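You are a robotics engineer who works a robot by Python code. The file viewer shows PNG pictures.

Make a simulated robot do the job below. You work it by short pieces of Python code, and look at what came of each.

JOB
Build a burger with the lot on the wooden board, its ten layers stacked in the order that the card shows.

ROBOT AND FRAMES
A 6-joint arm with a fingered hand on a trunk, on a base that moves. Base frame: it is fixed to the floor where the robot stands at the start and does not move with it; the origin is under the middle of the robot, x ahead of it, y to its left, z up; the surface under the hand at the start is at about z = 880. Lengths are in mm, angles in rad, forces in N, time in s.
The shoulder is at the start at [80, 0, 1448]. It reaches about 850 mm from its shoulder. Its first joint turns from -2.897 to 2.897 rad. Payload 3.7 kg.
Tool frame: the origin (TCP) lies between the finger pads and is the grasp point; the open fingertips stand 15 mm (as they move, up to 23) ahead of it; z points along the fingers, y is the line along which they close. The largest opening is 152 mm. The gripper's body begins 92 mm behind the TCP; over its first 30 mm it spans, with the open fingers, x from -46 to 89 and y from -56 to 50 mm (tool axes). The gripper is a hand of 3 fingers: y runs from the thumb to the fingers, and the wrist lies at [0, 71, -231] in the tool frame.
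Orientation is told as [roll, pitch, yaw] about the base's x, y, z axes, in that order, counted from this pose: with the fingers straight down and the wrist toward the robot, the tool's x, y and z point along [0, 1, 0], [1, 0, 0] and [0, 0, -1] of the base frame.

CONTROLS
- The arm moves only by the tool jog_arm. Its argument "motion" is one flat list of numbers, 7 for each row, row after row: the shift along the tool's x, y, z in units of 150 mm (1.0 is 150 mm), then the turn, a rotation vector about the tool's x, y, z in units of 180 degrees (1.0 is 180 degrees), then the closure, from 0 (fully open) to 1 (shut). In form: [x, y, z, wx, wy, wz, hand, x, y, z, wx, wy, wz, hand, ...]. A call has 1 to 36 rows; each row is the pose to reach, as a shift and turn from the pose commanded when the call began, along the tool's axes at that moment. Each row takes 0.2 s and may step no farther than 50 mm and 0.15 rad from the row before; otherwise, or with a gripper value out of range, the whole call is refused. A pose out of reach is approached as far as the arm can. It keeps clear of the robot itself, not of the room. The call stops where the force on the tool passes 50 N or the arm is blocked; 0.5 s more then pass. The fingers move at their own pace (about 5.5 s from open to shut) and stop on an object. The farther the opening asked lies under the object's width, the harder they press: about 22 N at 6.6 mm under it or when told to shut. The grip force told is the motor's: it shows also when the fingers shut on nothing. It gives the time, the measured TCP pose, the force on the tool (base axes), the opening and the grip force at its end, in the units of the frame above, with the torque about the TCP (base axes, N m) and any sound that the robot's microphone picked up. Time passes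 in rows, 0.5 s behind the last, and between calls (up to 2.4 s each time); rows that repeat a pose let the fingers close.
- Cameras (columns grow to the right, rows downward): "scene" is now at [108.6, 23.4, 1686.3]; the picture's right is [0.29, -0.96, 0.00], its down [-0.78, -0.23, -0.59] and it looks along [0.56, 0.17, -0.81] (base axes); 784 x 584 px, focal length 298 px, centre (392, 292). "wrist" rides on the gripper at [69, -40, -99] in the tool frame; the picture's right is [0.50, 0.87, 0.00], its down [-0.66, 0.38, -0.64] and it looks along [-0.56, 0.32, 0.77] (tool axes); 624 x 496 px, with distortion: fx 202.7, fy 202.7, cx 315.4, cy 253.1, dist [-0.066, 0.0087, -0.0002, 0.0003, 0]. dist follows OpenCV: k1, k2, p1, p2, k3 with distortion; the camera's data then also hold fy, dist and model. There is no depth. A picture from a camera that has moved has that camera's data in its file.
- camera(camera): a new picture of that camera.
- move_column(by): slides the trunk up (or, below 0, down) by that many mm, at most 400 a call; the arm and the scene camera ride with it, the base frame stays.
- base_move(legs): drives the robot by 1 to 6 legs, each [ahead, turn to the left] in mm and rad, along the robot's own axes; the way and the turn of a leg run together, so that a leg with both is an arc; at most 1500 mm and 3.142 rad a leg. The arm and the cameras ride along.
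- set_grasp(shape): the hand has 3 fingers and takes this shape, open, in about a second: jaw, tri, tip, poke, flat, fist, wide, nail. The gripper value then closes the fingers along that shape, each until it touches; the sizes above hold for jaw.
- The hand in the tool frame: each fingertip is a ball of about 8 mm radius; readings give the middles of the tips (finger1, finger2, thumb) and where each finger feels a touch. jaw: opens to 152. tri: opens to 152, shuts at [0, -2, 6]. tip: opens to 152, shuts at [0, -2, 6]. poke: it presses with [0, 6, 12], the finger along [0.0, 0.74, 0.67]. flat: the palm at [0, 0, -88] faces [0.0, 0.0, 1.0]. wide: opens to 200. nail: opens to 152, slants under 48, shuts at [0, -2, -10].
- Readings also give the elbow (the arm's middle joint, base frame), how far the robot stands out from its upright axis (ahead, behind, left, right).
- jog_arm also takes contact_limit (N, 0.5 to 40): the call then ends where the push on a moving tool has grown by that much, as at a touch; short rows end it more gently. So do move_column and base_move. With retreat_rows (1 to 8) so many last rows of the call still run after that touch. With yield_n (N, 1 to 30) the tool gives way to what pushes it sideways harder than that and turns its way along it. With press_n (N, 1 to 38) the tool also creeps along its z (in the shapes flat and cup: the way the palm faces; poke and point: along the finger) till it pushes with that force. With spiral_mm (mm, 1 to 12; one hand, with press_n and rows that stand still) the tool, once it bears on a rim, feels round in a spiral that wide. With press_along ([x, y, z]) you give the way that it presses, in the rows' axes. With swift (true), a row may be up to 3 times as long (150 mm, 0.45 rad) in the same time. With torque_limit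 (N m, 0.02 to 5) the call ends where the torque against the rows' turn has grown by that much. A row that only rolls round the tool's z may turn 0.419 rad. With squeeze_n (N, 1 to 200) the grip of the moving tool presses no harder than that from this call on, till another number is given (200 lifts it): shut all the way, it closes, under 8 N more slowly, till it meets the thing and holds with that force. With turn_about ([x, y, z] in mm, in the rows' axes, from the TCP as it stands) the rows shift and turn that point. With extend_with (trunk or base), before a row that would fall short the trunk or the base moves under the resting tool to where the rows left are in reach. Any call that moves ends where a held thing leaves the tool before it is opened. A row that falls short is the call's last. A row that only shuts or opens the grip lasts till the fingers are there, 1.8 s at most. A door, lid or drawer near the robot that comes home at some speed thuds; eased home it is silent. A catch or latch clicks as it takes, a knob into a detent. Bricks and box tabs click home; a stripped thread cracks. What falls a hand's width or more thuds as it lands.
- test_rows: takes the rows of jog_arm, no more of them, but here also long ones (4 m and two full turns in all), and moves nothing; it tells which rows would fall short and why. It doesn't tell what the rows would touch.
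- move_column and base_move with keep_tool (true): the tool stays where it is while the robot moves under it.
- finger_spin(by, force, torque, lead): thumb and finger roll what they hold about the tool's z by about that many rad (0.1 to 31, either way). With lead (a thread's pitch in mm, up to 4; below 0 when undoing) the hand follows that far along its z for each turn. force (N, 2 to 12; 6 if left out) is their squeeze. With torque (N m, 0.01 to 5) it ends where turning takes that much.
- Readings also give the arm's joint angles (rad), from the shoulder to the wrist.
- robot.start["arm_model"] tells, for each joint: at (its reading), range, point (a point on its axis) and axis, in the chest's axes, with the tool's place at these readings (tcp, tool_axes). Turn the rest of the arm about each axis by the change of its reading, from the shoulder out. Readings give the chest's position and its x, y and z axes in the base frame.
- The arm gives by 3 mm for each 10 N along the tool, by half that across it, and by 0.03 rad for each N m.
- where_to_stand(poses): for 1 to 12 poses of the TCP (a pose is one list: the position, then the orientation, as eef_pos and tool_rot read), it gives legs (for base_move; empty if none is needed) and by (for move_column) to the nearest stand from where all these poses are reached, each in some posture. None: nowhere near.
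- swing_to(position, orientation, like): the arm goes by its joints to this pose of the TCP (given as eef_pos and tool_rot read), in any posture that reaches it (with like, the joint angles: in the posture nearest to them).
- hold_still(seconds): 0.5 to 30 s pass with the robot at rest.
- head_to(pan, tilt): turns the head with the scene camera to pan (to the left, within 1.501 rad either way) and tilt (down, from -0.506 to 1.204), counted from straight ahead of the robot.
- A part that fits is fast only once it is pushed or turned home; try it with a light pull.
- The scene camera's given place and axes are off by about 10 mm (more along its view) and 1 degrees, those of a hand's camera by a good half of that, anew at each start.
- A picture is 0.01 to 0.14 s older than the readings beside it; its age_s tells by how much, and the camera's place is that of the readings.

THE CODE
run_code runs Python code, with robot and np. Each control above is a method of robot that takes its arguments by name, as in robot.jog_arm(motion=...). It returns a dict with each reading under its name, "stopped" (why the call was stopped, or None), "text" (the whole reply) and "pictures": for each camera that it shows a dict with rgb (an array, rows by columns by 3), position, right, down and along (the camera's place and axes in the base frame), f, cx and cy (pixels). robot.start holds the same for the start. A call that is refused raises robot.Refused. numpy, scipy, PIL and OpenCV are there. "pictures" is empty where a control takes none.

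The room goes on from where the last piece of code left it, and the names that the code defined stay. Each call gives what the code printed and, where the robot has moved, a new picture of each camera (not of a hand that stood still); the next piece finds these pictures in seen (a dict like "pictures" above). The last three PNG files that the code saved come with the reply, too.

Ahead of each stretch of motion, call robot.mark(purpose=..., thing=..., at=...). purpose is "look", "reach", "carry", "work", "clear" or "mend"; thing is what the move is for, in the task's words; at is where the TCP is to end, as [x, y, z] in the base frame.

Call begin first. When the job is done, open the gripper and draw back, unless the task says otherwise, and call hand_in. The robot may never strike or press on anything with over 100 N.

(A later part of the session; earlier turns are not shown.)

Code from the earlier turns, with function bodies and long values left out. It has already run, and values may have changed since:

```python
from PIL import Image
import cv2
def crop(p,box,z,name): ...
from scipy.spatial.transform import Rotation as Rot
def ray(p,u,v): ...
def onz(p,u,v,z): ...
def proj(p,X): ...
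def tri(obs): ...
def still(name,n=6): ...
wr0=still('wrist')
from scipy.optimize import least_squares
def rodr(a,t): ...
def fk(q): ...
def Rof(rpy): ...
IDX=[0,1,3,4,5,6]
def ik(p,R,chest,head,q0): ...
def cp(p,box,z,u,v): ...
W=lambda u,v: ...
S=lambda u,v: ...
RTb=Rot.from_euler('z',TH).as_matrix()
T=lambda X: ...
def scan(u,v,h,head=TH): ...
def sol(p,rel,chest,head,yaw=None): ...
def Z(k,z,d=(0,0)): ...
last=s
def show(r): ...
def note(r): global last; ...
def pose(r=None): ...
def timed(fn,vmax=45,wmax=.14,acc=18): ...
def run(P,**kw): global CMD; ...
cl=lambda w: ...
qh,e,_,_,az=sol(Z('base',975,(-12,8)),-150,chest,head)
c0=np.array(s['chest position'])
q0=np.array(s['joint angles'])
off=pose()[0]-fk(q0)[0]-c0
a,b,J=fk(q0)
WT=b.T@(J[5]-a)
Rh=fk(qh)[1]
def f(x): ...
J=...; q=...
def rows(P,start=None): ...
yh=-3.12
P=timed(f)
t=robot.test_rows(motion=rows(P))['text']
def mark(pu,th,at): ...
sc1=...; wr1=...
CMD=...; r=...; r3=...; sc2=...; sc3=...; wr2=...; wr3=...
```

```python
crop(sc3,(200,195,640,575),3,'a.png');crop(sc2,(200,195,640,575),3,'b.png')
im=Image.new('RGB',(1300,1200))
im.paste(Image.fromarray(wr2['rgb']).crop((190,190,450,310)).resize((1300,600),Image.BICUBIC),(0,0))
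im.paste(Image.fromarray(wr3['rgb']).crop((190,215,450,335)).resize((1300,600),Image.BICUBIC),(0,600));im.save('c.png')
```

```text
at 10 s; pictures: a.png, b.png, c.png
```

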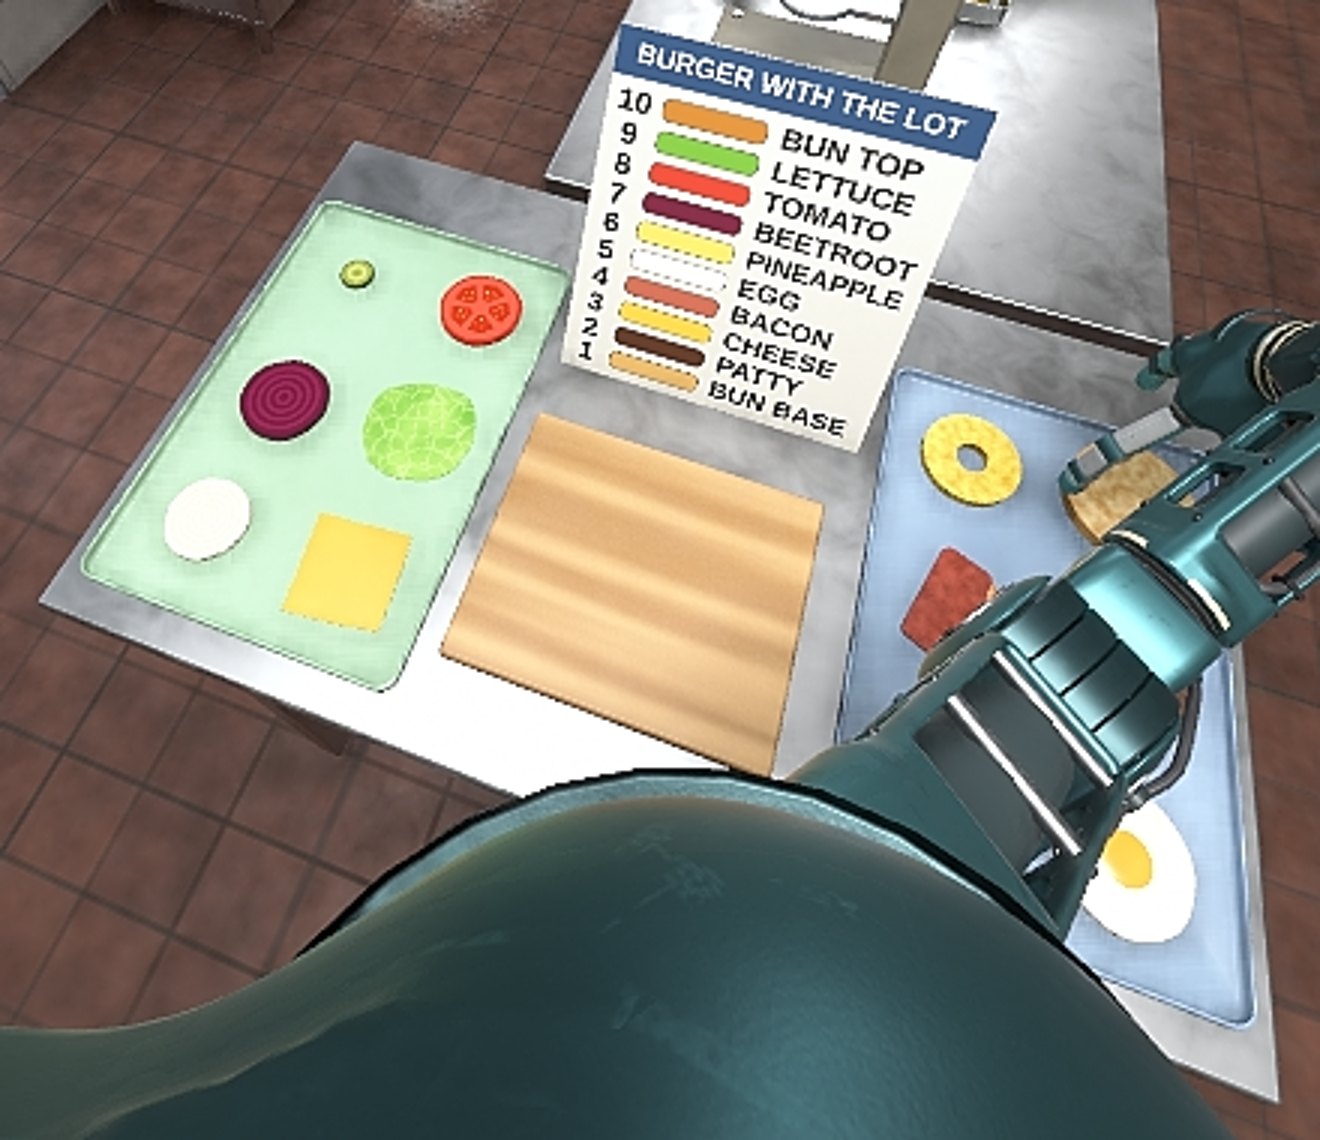

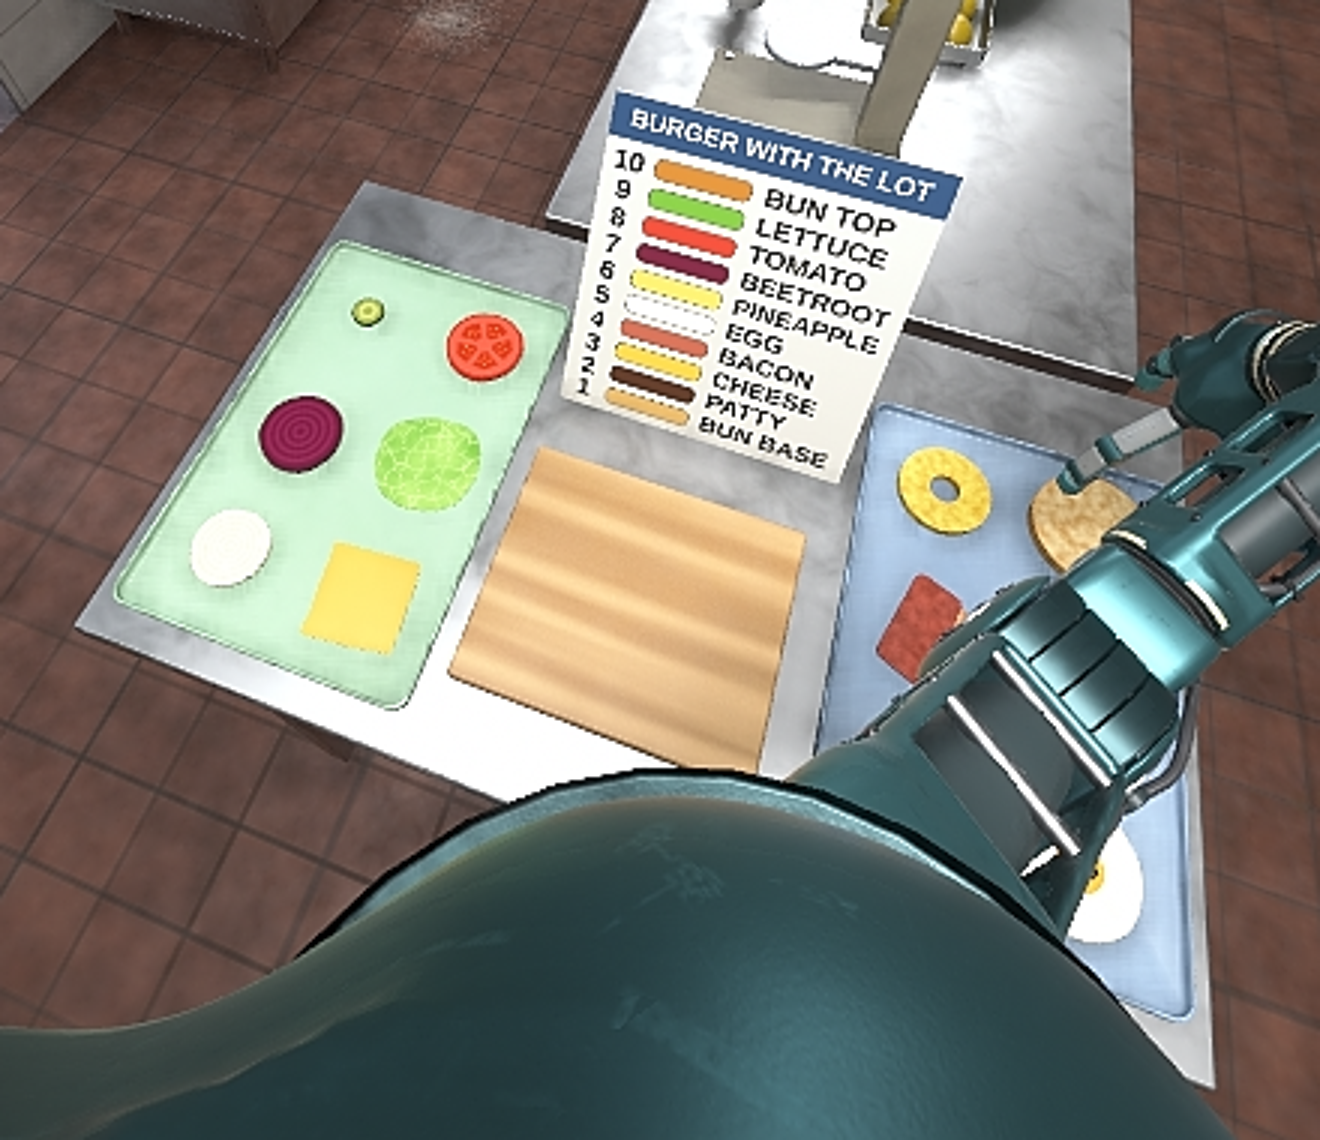

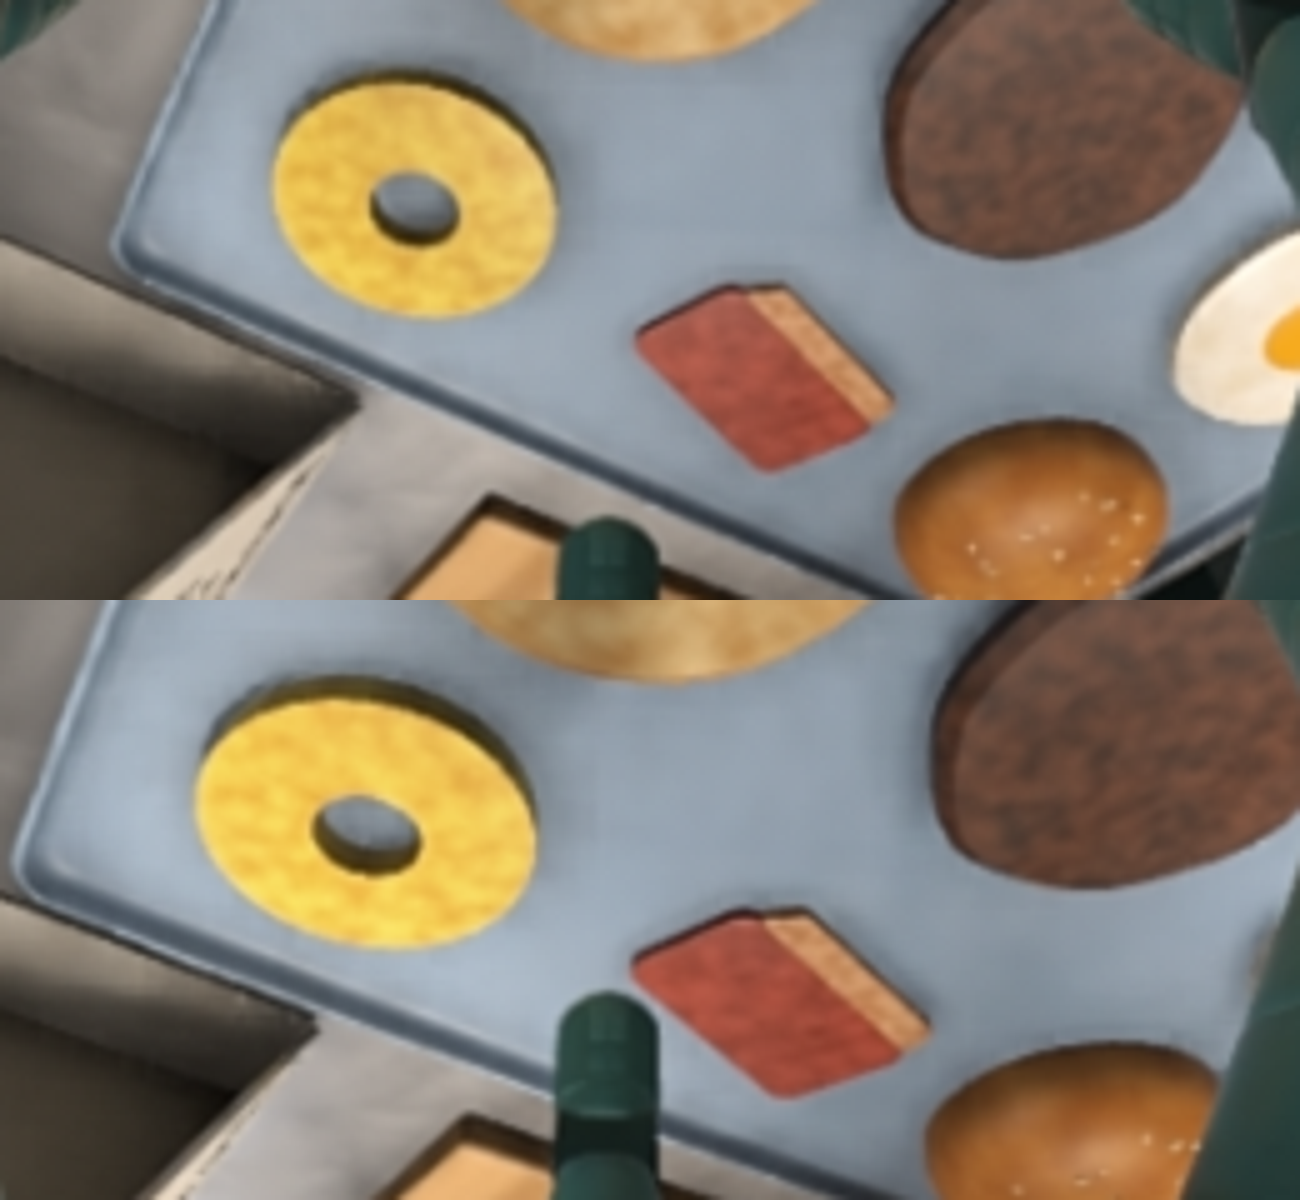

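```python
IM=dict(sc1=sc1,sc2=sc2,sc3=sc3,wr0=wr0,wr1=wr1,wr2=wr2,wr3=wr3)
OBS=[]
def add(im,org,z,d):
    for k,(u,v) in d.items(): OBS.append((im,k,org[0]+u/z-.5,org[1]+v/z-.5))
add('sc1',(200,150),4,dict(pine=(951,425),yolk=(1150,695),tomato=(423,421),pickle=(271,421),beet=(232,559),bNL=(484,731),bFL=(517,498),bFR=(826,501),bNR=(831,733),tNL=(20,824),tNR=(1303,829),tFL=(220,297),cBL=(526,449),cBR=(844,452),cTL=(489,54),cTR=(863,60),ch1=(313,649),ch2=(419,645),ch3=(412,737),ch4=(301,747),base=(1098,420),baNL=(921,581),baFL=(948,506)))
add('sc3',(200,195),3,dict(pine=(972,458),yolk=(1128,858),tomato=(481,309),pickle=(357,273),beet=(284,398),bNL=(441,652),bFL=(541,413),bFR=(824,504),tNL=(39,601),tNR=(1280,1103),tFL=(356,141),cBL=(560,361),cBR=(856,452),cTL=(621,25),cTR=(998,113),ch1=(320,513),ch2=(412,534),ch3=(378,633),ch4=(282,610),baNL=(901,628),baFL=(945,547)))
add('sc2',(200,195),3,dict(pine=(945,488),tomato=(485,345),pickle=(367,310),beet=(301,432),bNL=(448,673),bFL=(541,447),bFR=(805,535),tNL=(76,625),tNR=(1215,1088),tFL=(365,181),cBL=(560,397),cBR=(837,483),cTL=(617,92),cTR=(963,179),ch1=(335,542),ch2=(420,562),ch3=(391,655),ch4=(302,634),baNL=(877,651),baFL=(919,574)))
add('wr2',(190,190),5,dict(pine=(415,209),bFR=(484,513),cBR=(361,402),baNL=(768,474),baFL=(634,342)))
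add('wr3',(190,215),5,dict(pine=(367,236),bFR=(462,537),cBR=(318,425),baNL=(783,501),baFL=(629,368)))
add('wr2',(0,0),2,dict(bFL=(484,682),bNR=(734,651),base=(646,311)))
add('wr3',(0,0),2,dict(bFL=(468,736),bNR=(744,708),tNR=(1123,535)))
add('wr1',(0,0),2,dict(tNR=(547,402),yolk=(404,490),pine=(139,532),bNR=(458,644),bNL=(462,725)))
add('wr0',(230,270),6,dict(bNR=(378,143),baNL=(905,401),baFL=(1135,480)))
def corr(p,x):
    R=np.stack([p['right'],p['down'],p['along']],1);q=dict(p)
    q['position']=p['position']+R@x[:3];R=R@Rot.from_rotvec(x[3:6]).as_matrix()
    q['right'],q['down'],q['along']=R.T;return q
def bundle(extra=None,verbose=True):
    names=sorted({o[1] for o in OBS});ims=list(IM)
    X0=np.array([tri([(IM[i],u,v) for i,k,u,v in OBS if k==n])[0] for n in names])
    def unpack(x):
        d=x[12:12+6*len(ims)].reshape(-1,6)
        return {i:corr(IM[i],(x[:6] if i[0]=='s' else x[6:12])+d[j]) for j,i in enumerate(ims)},dict(zip(names,x[12+6*len(ims):].reshape(-1,3))),d
    def res(x):
        C,X,d=unpack(x);r=[(proj(C[i],X[k])[0]-(u,v))/.45 for i,k,u,v in OBS]
        r+=[x[:3]/10,x[3:6]/.017,x[6:9]/6,x[9:12]/.01,(d/[.8,.8,.8,.002,.002,.002]).ravel()]
        zb=np.array([X[k][2] for k in('bNL','bNR','bFL','bFR')]);zt=np.array([X[k][2] for k in('tNL','tNR','tFL')]);zc=np.array([X['ch%d'%k][2] for k in(1,2,3,4)])
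        r+=[(zb-zb.mean())/.2,(zt-zt.mean())/.2,(zc-zc.mean())/.2]
        if extra: r+=extra(x,C,X)
        return np.concatenate(r)
    o=least_squares(res,np.r_[np.zeros(12+6*len(ims)),X0.ravel()],loss='soft_l1',x_scale='jac')
    C,X,d=unpack(o.x);print(o.x[:6],o.x[6:12],'rms',np.sqrt(np.mean(o.fun[:2*len(OBS)]**2))*.45,np.sqrt(np.diag(np.linalg.inv(o.jac.T@o.jac)))[:12])
    if verbose:
        for k in X: print(k,X[k].round(1),T(X[k]).round(1))
    return o.x[:6],o.x[6:12],C,X
xs,xw,C,X=bundle()
p3,R3=pose(r3)
tips=p3+np.array(r3['fingertips'])@R3.T
print(proj(wr3,tips)*2+1,proj(corr(wr3,xw),tips)*2+1)
print((proj(C['sc3'],tips)+.5-(200,195))*3)
```

```text
[ 2.519 -3.971 11.332 -0.006  0.008 -0.016] [ 2.662  1.649 -0.552 -0.01   0.005 -0.015] rms 0.28019234111538527 [3.99  4.722 5.386 0.004 0.005 0.004 1.432 3.959 4.465 0.004 0.003 0.003]
bFL [664.9 399.4 892.2] [750.6 195.6 892.2]
bFR [741.4 153.1 892.1] [754.5 -62.3 892.1]
bNL [456.9 334.9 892.1] [532.8 192.4 892.1]
bNR [531.4  89.9 892.1] [535.1 -63.7 892.1]
baFL [772.1  54.5 885.8] [ 756.2 -165.5  885.8]
baNL [687.3  56.6 886.5] [ 675.3 -139.6  886.5]
base [898.8 -55.6 898.8] [ 846.6 -306.9  898.8]
beet [538.5 595.8 890. ] [684.7 419.6 890. ]
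cBL [721.4 419.1 887.7] [810.4 198.6 887.7]
cBR [807.8 153.2 882.2] [818.2 -80.9 882.2]
cTL [ 845.   454.6 1180.2] [ 939.   197.8 1180.2]
cTR [ 925.9  190.1 1180.4] [ 941.9  -78.9 1180.4]
ch1 [482.  493.  884.3] [601.5 337.  884.3]
ch2 [513.9 418.5 884.3] [611.1 256.5 884.3]
ch3 [439.5 385.5 884.3] [530.4 245.9 884.3]
ch4 [407.  458.6 884.3] [519.9 325.1 884.3]
pickle [680.1 643.6 891.3] [834.  425.6 891.3]
pine [858.7  68.8 892.2] [ 843.2 -176.3  892.2]
tFL [820.8 787.8 876. ] [1009.8  524.3  876. ]
tNL [296.5 622.7 876. ] [460.2 513.8 876. ]
tNR [ 567.8 -254.8  876. ] [ 472.8 -404.7  876. ]
tomato [721.5 516.5 890.8] [837.9 292.  890.8]
yolk [ 636.1 -132.7  893.1] [ 572.9 -306.8  893.1]
[[867.902 386.608]
 [631.986 620.658]
 [403.989 384.155]] [[857.588 380.64 ]
 [622.48  612.329]
 [394.949 370.865]]
[[1245.691  527.163]
 [1066.067  480.952]
 [1143.417  381.959]]
at 10 s; pictures: none, as the robot has not moved
```

```python
ft=np.array(r3['fingertips'])
CT=dict(wr3);CT['position']=R3.T@(wr3['position']-p3)
for k in('right','down','along'):CT[k]=R3.T@wr3[k]
print(CT['position'],CT['right'],CT['down'],CT['along'])
tipuv=np.array([(866,366),(622,607),(382,357)])/2-.5
def extra(x,C,X): return [((proj(corr(CT,x[6:12]),ft)-tipuv)/1.5).ravel()]
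xs,xw,C,X=bundle(extra)
def ball(p,c,r=8):
    d=c-p['position'];d=d/np.linalg.norm(d);a=np.cross(d,[1,.2,0]);a/=np.linalg.norm(a);b=np.cross(d,a);t=np.linspace(0,6.283,40)[:,None]
    return c+r*(a*np.cos(t)+b*np.sin(t))
def circ(c,r): t=np.linspace(0,2*np.pi,90);return np.array(c)+r*np.stack([np.cos(t),np.sin(t),0*t],1)
def draw(p,box,z,name,curves=(),pts=(),gam=1):
    im=(255*(np.array(Image.fromarray(p['rgb']).crop(box).resize(((box[2]-box[0])*z,(box[3]-box[1])*z),Image.BICUBIC))/255.)**gam).astype(np.uint8)
    for c in curves: cv2.polylines(im,[(((proj(p,c)+.5-box[:2])*z-.5)*16).astype(np.int32)],True,(255,0,255),1,cv2.LINE_AA,4)
    for q in pts: cv2.circle(im,tuple(int(a) for a in (np.array(q)+.5-box[:2])*z),2,(0,255,255),-1)
    Image.fromarray(im).save(name)
from scipy.ndimage import map_coordinates,gaussian_filter1d
def edge(p,c,r,w,feat,angs=None):
    F=feat(p['rgb'].astype(float));out=[]
    for t in (np.linspace(0,2*np.pi,72,endpoint=False) if angs is None else angs):
        rr=np.arange(r-w,r+w,.1);uv=proj(p,np.array(c)+rr[:,None]*[np.cos(t),np.sin(t),0])
        g=gaussian_filter1d(map_coordinates(F,uv[:,::-1].T,order=1,mode='nearest'),6,order=1,mode='nearest');out.append(uv[np.argmin(g)])
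    return np.array(out)
def fitc(p,uv,z):
    Q=np.array([onz(p,*a,z) for a in uv])[:,:2];m=Q.mean(0)
    o=least_squares(lambda x:np.linalg.norm(Q-x[:2],axis=1)-x[2],[*m,np.linalg.norm(Q-m,axis=1).mean()],loss='cauchy',f_scale=.7)
    return o.x,np.median(abs(o.fun))
rb=lambda a:a[...,0]-a[...,2]
for n in('wr2','wr3','sc1'):
    uv=edge(C[n],X['base'],49,7,rb)
    for z in(896,900,904):print(n,z,fitc(C[n],uv,z))
uv=edge(C['wr3'],X['base'],49,7,rb)
cw=corr(wr3,xw)
draw(cw,(130,90,490,340),4,'a.png',[ball(cw,t) for t in tips],uv,gam=.7)
```

```text
[  70.45   -42.078 -100.467] [0.501 0.865 0.001] [-0.662  0.384 -0.643] [-0.557  0.322  0.766]
[ 1.47  -2.72  15.426 -0.007  0.008 -0.015] [ 3.207  3.935  3.647 -0.011  0.005 -0.015] rms 0.28844668427090875 [3.985 3.729 2.999 0.004 0.005 0.003 0.877 0.851 1.204 0.004 0.003 0.003]
bFL [663.  398.4 892.7] [748.4 195.1 892.7]
bFR [738.9 153.6 892.6] [752.2 -61.1 892.6]
bNL [456.4 334.8 892.7] [532.3 192.4 892.7]
bNR [531.7  91.2 892.7] [535.8 -62.5 892.7]
baFL [769.3  55.6 886. ] [ 753.8 -163.7  886. ]
baNL [685.   57.8 886.8] [ 673.5 -137.8  886.8]
base [895.2 -53.6 899.1] [ 843.7 -304.   899.1]
beet [538.  594.2 890.1] [683.8 418.2 890.1]
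cBL [719.3 418.  888.3] [808.  198.1 888.3]
cBR [804.9 153.7 882.5] [815.5 -79.6 882.5]
cTL [ 841.9  452.9 1179.3] [ 935.5  197.  1179.3]
cTR [ 922.6  190.2 1178.8] [ 938.8  -77.8 1178.8]
ch1 [481.7 492.2 884.2] [601.  336.3 884.2]
ch2 [513.4 418.  884.2] [610.4 256.2 884.2]
ch3 [439.3 385.3 884.2] [530.1 245.8 884.2]
ch4 [407.1 458.1 884.2] [519.8 324.6 884.2]
pickle [678.6 641.1 891.8] [831.9 423.7 891.8]
pine [855.4  69.7 892.5] [ 840.4 -174.4  892.5]
tFL [819.  784.6 876.1] [1007.1  521.7  876.1]
tNL [297.5 621.5 876.1] [460.7 512.4 876.1]
tNR [ 565.7 -251.7  876.1] [ 471.7 -401.1  876.1]
tomato [719.5 514.7 891.5] [835.4 290.8 891.5]
yolk [ 633.9 -130.4  893.1] [ 571.4 -303.9  893.1]
wr2 896 (array([892.28 , -51.007,  53.505]), np.float64(0.39084216712445397))
wr2 900 (array([893.21 , -51.626,  52.622]), np.float64(0.38347697786951684))
wr2 904 (array([894.139, -52.246,  51.739]), np.float64(0.3768355265880494))
wr3 896 (array([892.169, -50.626,  53.906]), np.float64(0.43550623367535835))
wr3 900 (array([893.423, -51.48 ,  52.691]), np.float64(0.42577539449715474))
wr3 904 (array([894.677, -52.333,  51.477]), np.float64(0.4160381990382547))
sc1 896 (array([897.929, -53.582,  54.531]), np.float64(0.44491470510706677))
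sc1 900 (array([893.936, -53.179,  54.25 ]), np.float64(0.44333195656403035))
sc1 904 (array([889.942, -52.776,  53.97 ]), np.float64(0.44174698298279225))
at 10 s; pictures: a.png
```

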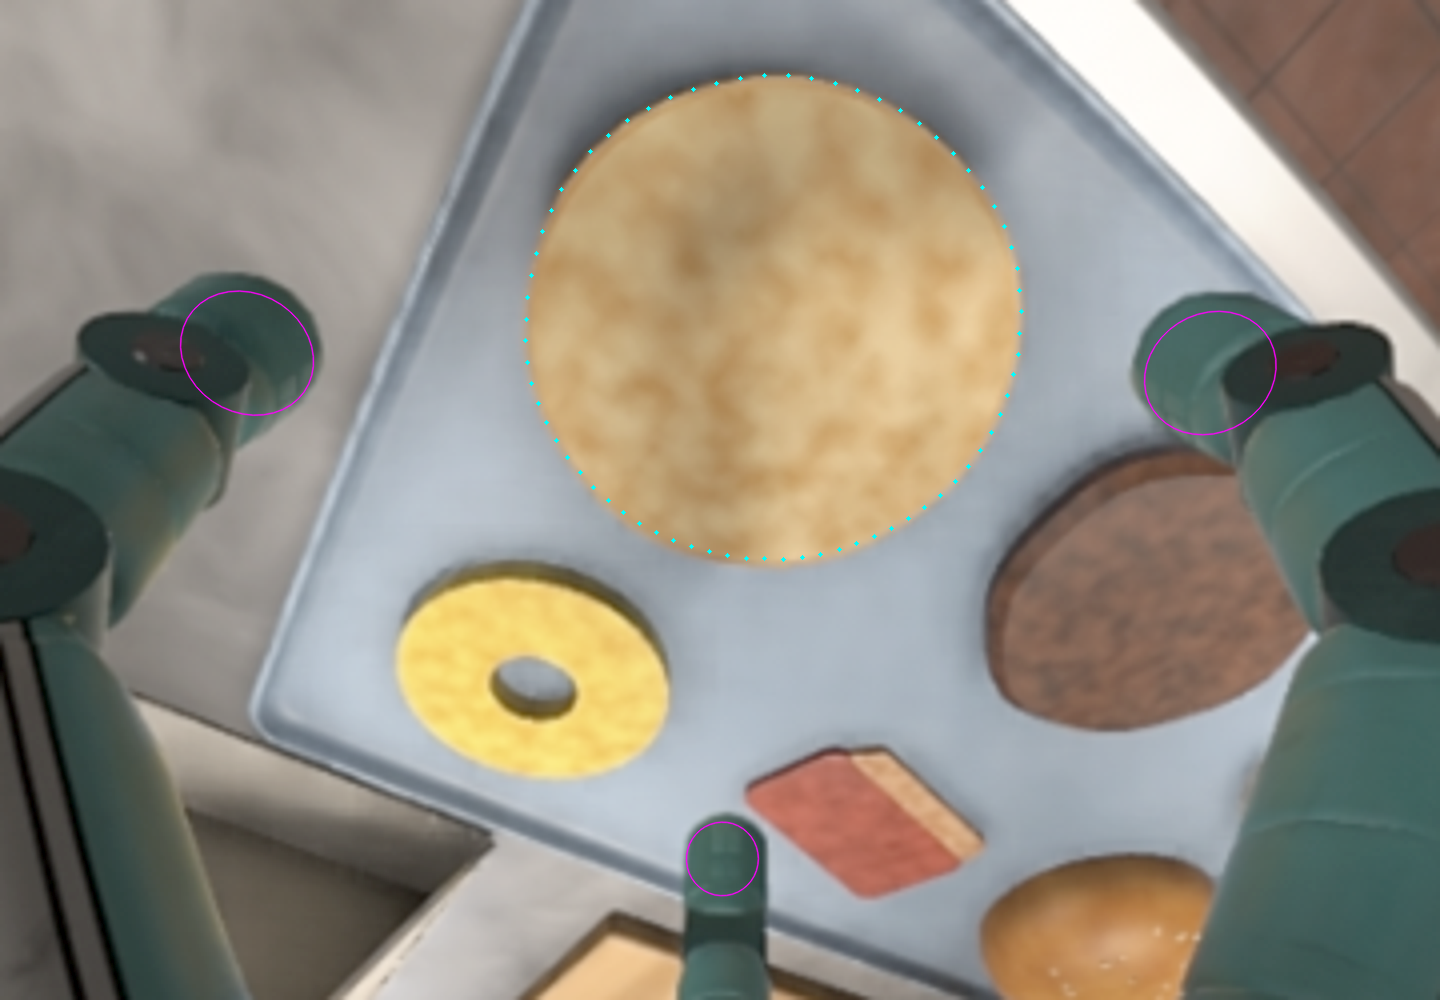

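```python
def ortho(p,c,z,half=100,k=4,curves=(),gam=1):
    # top view in table axes: up = away from robot, left = left
    n=2*half*k;a=(np.arange(n)+.5)/k-half;V,U=np.meshgrid(-a,-a)
    Xw=np.stack([U.ravel(),V.ravel(),0*U.ravel()],1)@RTb.T+[c[0],c[1],z];uv=proj(p,Xw).astype(np.float32)
    im=cv2.remap(p['rgb'],uv[:,0].reshape(n,n),uv[:,1].reshape(n,n),cv2.INTER_CUBIC);im=(255*(im/255.)**gam).astype(np.uint8)
    for i in range(-(half//10),half//10+1):
        for j in range(-(half//10),half//10+1):
            cv2.circle(im,(int((half+10*i)*k),int((half+10*j)*k)),3 if i%5==0 and j%5==0 else 1,(0,0,255),-1)
    for cv in curves:
        Q=(np.array(cv)-[c[0],c[1],z])@RTb;cv2.polylines(im,[((half-Q[:,1::-1])*k*16).astype(np.int32)],True,(255,0,255),1,cv2.LINE_AA,4)
    return im
def sv(name,*ims): Image.fromarray(np.hstack(ims)).save(name)
def tipc(c,yaw,w): return [circ(np.r_[c[:2],0]+(w/2+8.6)*np.array([np.cos(yaw+a),np.sin(yaw+a),0]),9) for a in(np.pi,np.pi/3,-np.pi/3)]
cb=np.array([893.5,-51.8,900])
sv('a.png',ortho(cw,cb,887,curves=[circ(cb,52.5)]+tipc(cb,-2.786,118)),ortho(C['wr2'],cb,887,curves=[circ(cb,52.5)]))
sv('b.png',ortho(C['sc1'],RTb@[700,-240,0],885,230,2),ortho(C['sc3'],RTb@[700,350,0],885,230,2))
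```

```text
at 10 s; pictures: a.png, b.png
```

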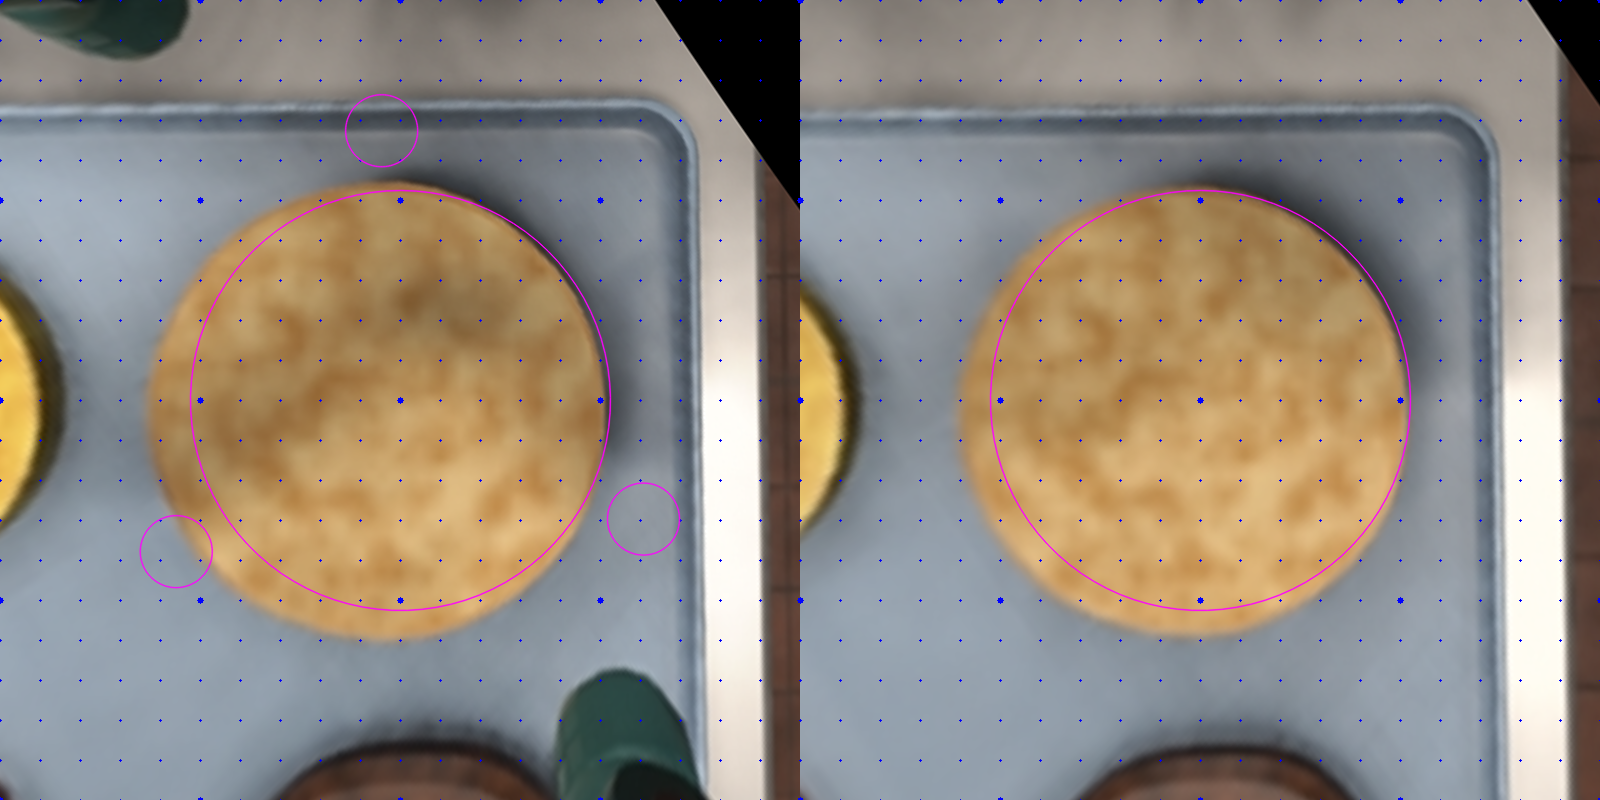

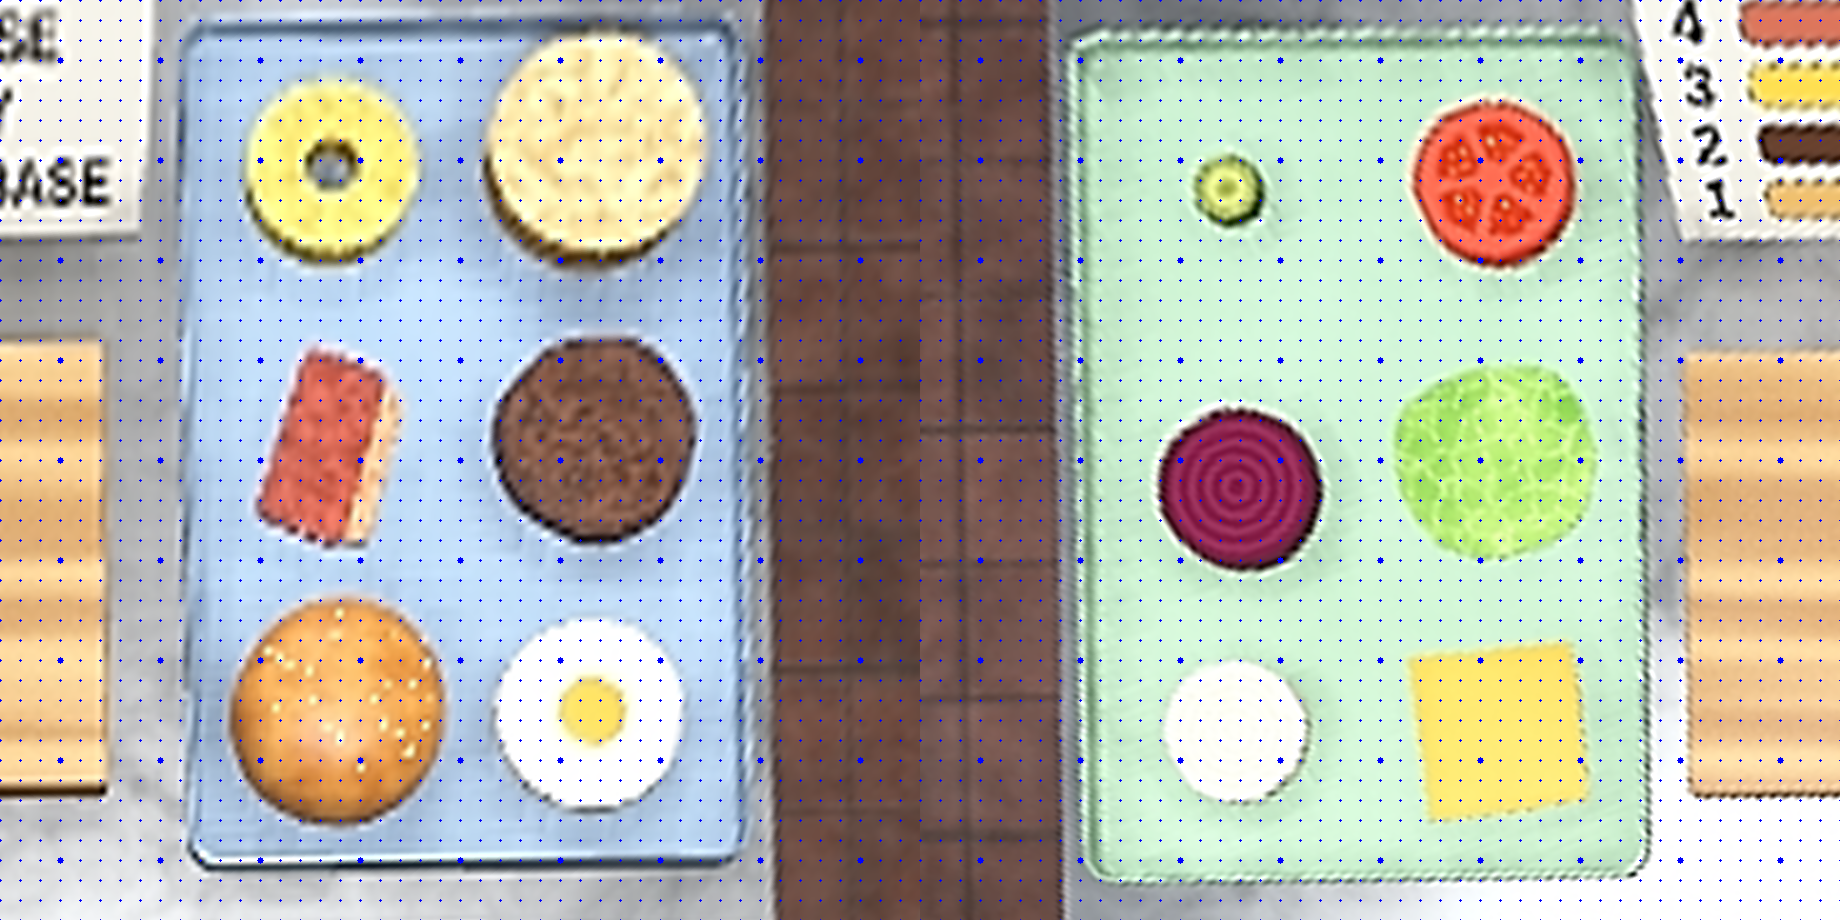

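```python
def yawof(R): return np.arctan2(R[1,1],R[0,1])
def wrap(a): return (a+np.pi)%(2*np.pi)-np.pi
sm=lambda x:(lambda t:t*t*(3-2*t))(np.clip(x,0,1))
WID=132.
def path(p1,yaw,w,up=0,down=0,wspan=(0,.6),yspan=(0,.9),**kw):
    # cubic curve: leaves upward by 'up', arrives from above by 'down'
    p0,R0=CMD;p1=np.array(p1,float);R1=Rof([0,0,yaw]) if np.isscalar(yaw) else yaw;rv=Rot.from_matrix(R0.T@R1).as_rotvec();w0=WID
    a=p0+[0,0,up];b=p1+[0,0,down]
    def f(x):
        p=(1-x)**3*p0+3*x*(1-x)**2*a+3*x*x*(1-x)*b+x**3*p1
        k=sm((x-yspan[0])/(yspan[1]-yspan[0]));p[:2]=p0[:2]+(p1-p0)[:2]*k
        return p,R0@Rot.from_rotvec(rv*k).as_matrix(),cl(w0+(w-w0)*np.clip((x-wspan[0])/(wspan[1]-wspan[0]),0,1))
    return timed(f,**kw)
def check(P,pr=True):
    q=np.array(last['joint angles']);ch=np.array(last['chest position']);hd=last['robot x, y, heading'][2];em=0
    for p,R,c in P:
        q,e,J=ik(p,R,ch,hd,q);em=max(em,e)
        if pr:print(T(p).round(1),round(yawof(R),2),round(152*(1-c)),q[IDX].round(2),round(e,1),T(J[3]).round())
    t=robot.test_rows(motion=rows(P))['text'].split('\n')[0];print(t,round(em,1));return t.startswith('every row')
def go(P,**kw):
    global WID
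    assert check(P,False)
    r=run(P,**kw);WID=152*(1-P[-1][2]);return r
def wcam(n=4): return corr(still('wrist',n),xw)
def scam(n=4): return corr(still('scene',n),xs)
def tipsb(r=None):
    r=r or last;p,R=pose(r);return p+np.array(r['fingertips'])@R.T
yb=-2.786-np.radians(22)
mark('reach','bun base',[893.5,-51.8,899])
r=go(path([893.5,-51.8,921],yb,115,down=15))
wr4=still('wrist');r4=r;c=corr(wr4,xw)
uv=edge(c,cb,52,6,rb,np.radians(np.arange(0,360,4)))
for z in(896,900,904):print(z,fitc(c,uv,z))
sv('a.png',ortho(c,cb,900,curves=[circ(cb,52.5)]+[circ(t,9) for t in tipsb()]))
```

```text
every row is in reach 0.0
{'stopped': None, 't': 11.9, 'eef_pos': [893.8, -51.5, 920.2], 'tool_rot': [0.0, 0.002, 3.113], 'ft_force': [-0.7, 0.4, 0.2], 'torque': [0.01, 0.04, 0.01], 'width': 115.4, 'grip_force': 0.0, 'fingertips': [[56.7, 32.9, 5.9], [-55.1, 31.5, 5.9], [-0.2, -64.5, 6.0]], 'joint angles': [0.677, 0.696, 0.0, 1.045, 0.227, -1.077, 2.791], 'elbow': [572.9, 36.3, 1142.7], "joints allow a turn about the tool's z of": [0.175, -0.873], 'robot x, y, heading': [267.7, 90.9, 0.335], 'chest position': [267.3, 94.3, 1380.4]}
896 (array([890.681, -48.186,  51.901]), np.float64(2.5879811360032434))
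900 (array([891.892, -50.449,  50.233]), np.float64(2.5047546826709706))
904 (array([893.102, -52.71 ,  48.565]), np.float64(2.4206376190366434))
at 12 s; pictures: scene, wrist, a.png
```

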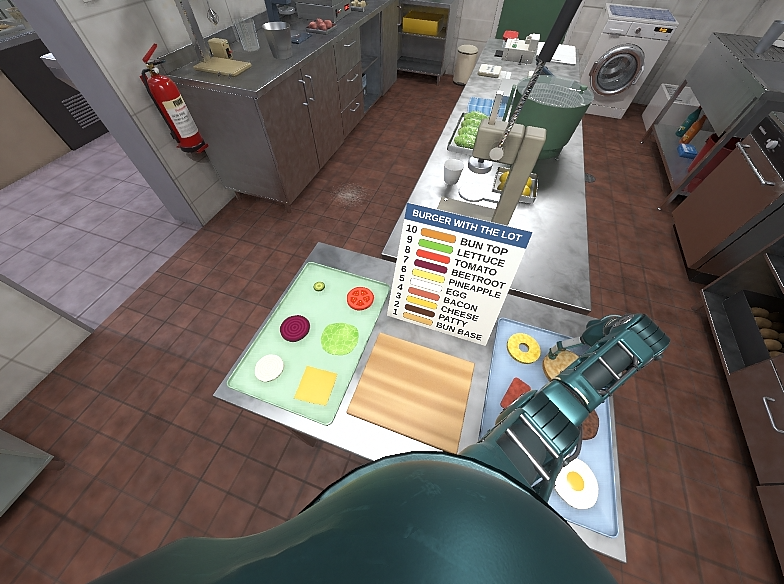

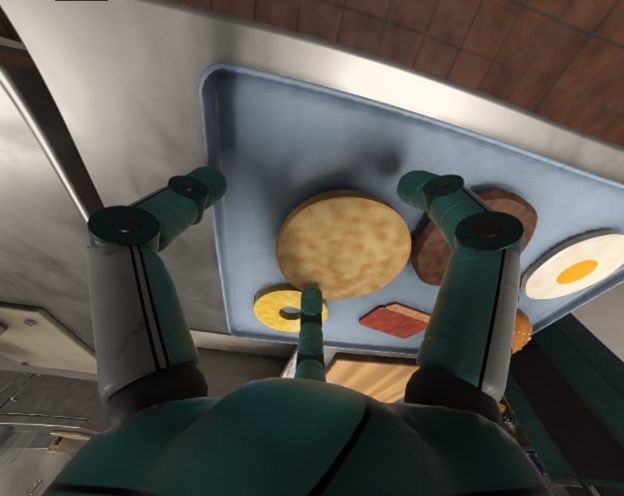

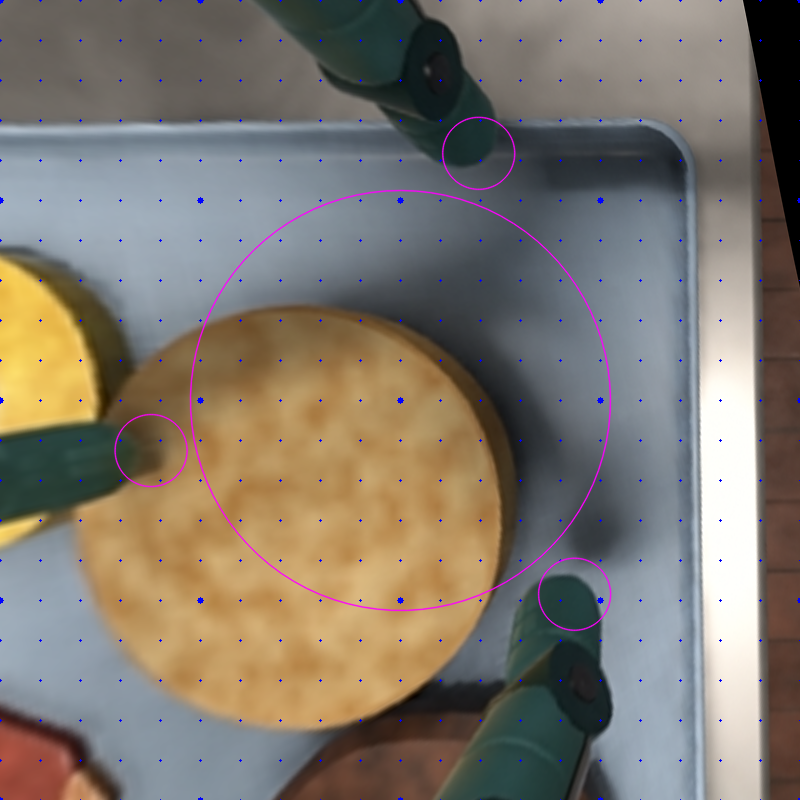

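```python
print(r4['text'])
c=wcam()
cb2=cb+RTb@[-29,28,0]
uv=edge(c,cb2,52,5,lambda a:a[...,0]*1.5+a[...,1]*.5-1.5*a[...,2],np.radians(np.arange(0,360,4)))
for z in(896,900,904):print(z,fitc(c,uv,z))
sv('a.png',ortho(cw,RTb@[780,-250,0],892,160,2),ortho(c,RTb@[780,-250,0],892,160,2))
draw(c,(180,120,624,380),3,'b.png',[],uv,gam=.8)
sc4=scam();crop(sc4,(470,290,660,520),5,'c.png')
```

```text
t: 11.9
eef_pos: [893.8, -51.5, 920.2]
tool_rot: [0.0, 0.002, 3.113]
ft_force: [-0.7, 0.4, 0.2]
torque: [0.01, 0.04, 0.01]
width: 115.4
grip_force: 0.0
shape: jaw
fingertips: [[56.7, 32.9, 5.9], [-55.1, 31.5, 5.9], [-0.2, -64.5, 6.0]]
joint angles: [0.677, 0.696, 0.0, 1.045, 0.227, -1.077, 2.791]
elbow: [572.9, 36.3, 1142.7]
joints allow a turn about the tool's z of: [0.175, -0.873]
trunk travel left (down, up): [-741.0, 99.0]
robot x, y, heading: [267.7, 90.9, 0.335]
stands out: [628.0, 268.0, 304.0, 453.0]
chest position: [267.3, 94.3, 1380.4]
chest axes: [[0.9437, 0.3308, 0.0], [-0.3308, 0.9437, 0.0002], [0.0001, -0.0002, 1.0]]
head pan, tilt: [0.29, 0.944]
896 (array([855.144, -31.098,  54.807]), np.float64(0.273593494965219))
900 (array([857.504, -33.923,  53.037]), np.float64(0.2639337761132232))
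904 (array([859.864, -36.748,  51.267]), np.float64(0.25607774322864074))
at 12 s; pictures: a.png, b.png, c.png
```

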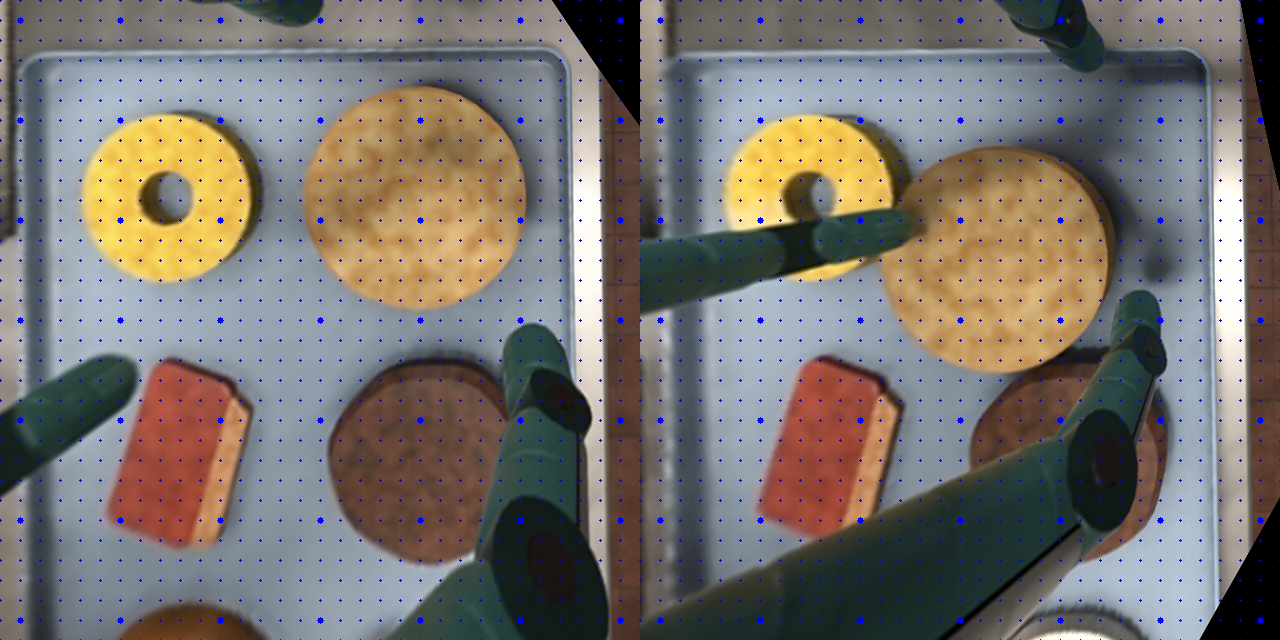

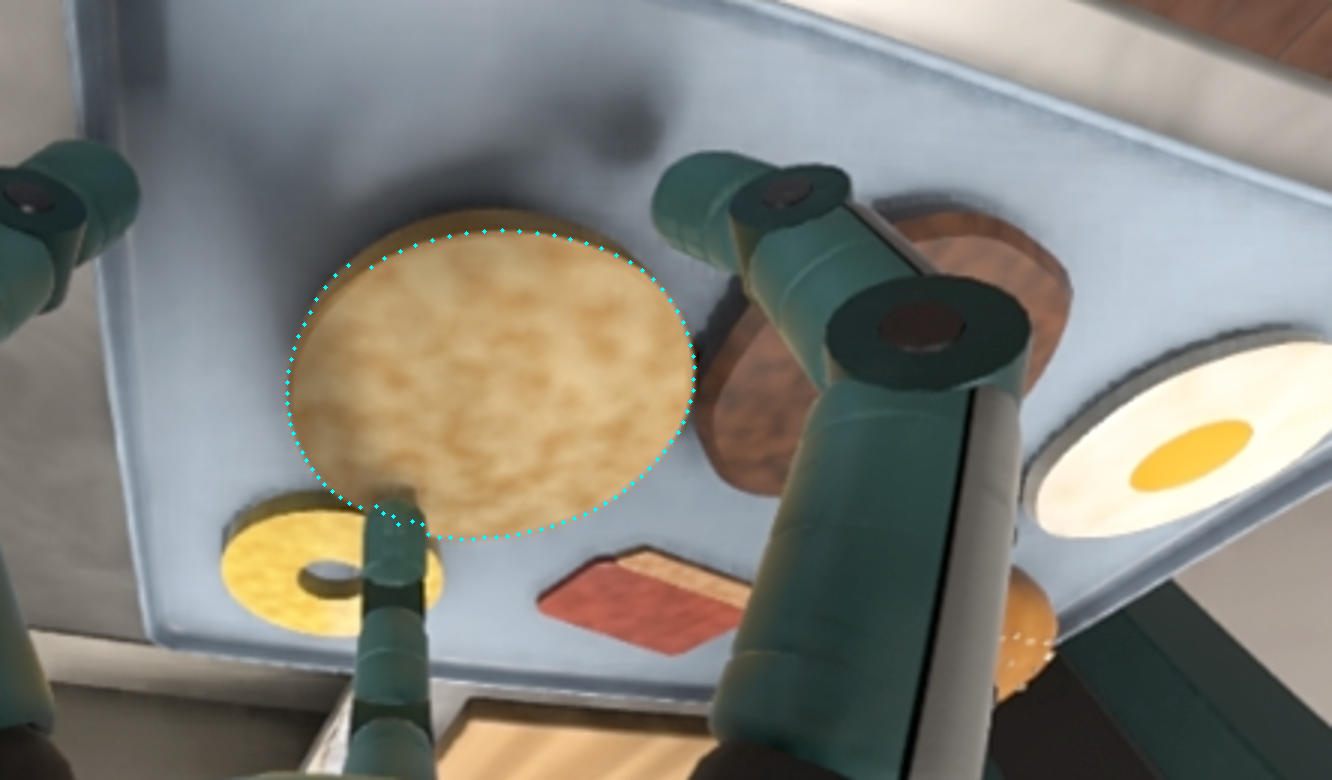

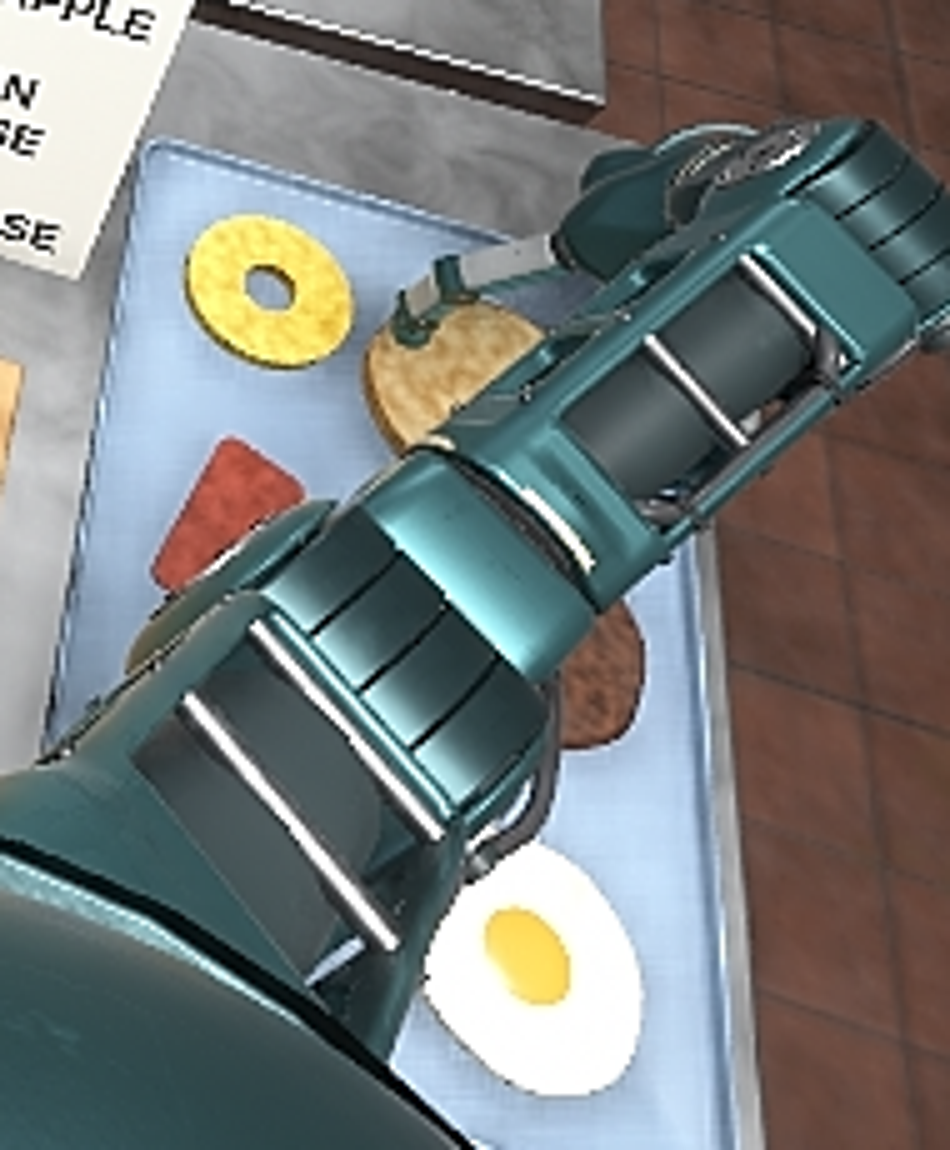

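```python
cb=np.array([858,-34.4,900.5]);yb=np.radians(-158)
mark('reach','bun base',[858,-34.4,899])
r=go(path([858,-34.4,921],yb,115,up=6,down=6,yspan=(0,1)))
c=wcam()
fb=lambda a:a[...,0]*1.5+a[...,1]*.5-1.5*a[...,2]
uv=edge(c,cb,52,5,fb,np.radians(np.arange(0,360,4)))
for z in(896,900,904):print(z,fitc(c,uv,z))
sv('a.png',ortho(c,cb,900.5,curves=[circ(cb,52.5)]+[circ(t,9) for t in tipsb()]))
```

```text
every row is in reach 0.0
{'stopped': None, 't': 13.4, 'eef_pos': [858.4, -35.1, 921.3], 'tool_rot': [-0.003, 0.005, -2.753], 'ft_force': [-0.4, -0.3, -0.1], 'torque': [-0.01, 0.0, -0.03], 'width': 115.4, 'grip_force': 0.0, 'fingertips': [[56.7, 32.9, 5.9], [-55.8, 33.0, 5.5], [-0.2, -64.5, 6.0]], 'joint angles': [0.724, 0.606, 0.0, 1.216, 0.489, -1.312, 2.367], 'elbow': [548.1, 33.5, 1121.1], "joints allow a turn about the tool's z of": [0.524, -1.047], 'robot x, y, heading': [267.7, 90.9, 0.335], 'chest position': [267.4, 94.3, 1380.3]}
896 (array([854.313, -33.023,  55.006]), np.float64(0.2274322702623266))
900 (array([856.287, -34.645,  53.234]), np.float64(0.2217364097525305))
904 (array([858.261, -36.266,  51.463]), np.float64(0.2159313929790443))
at 13 s; pictures: scene, wrist, a.png
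```

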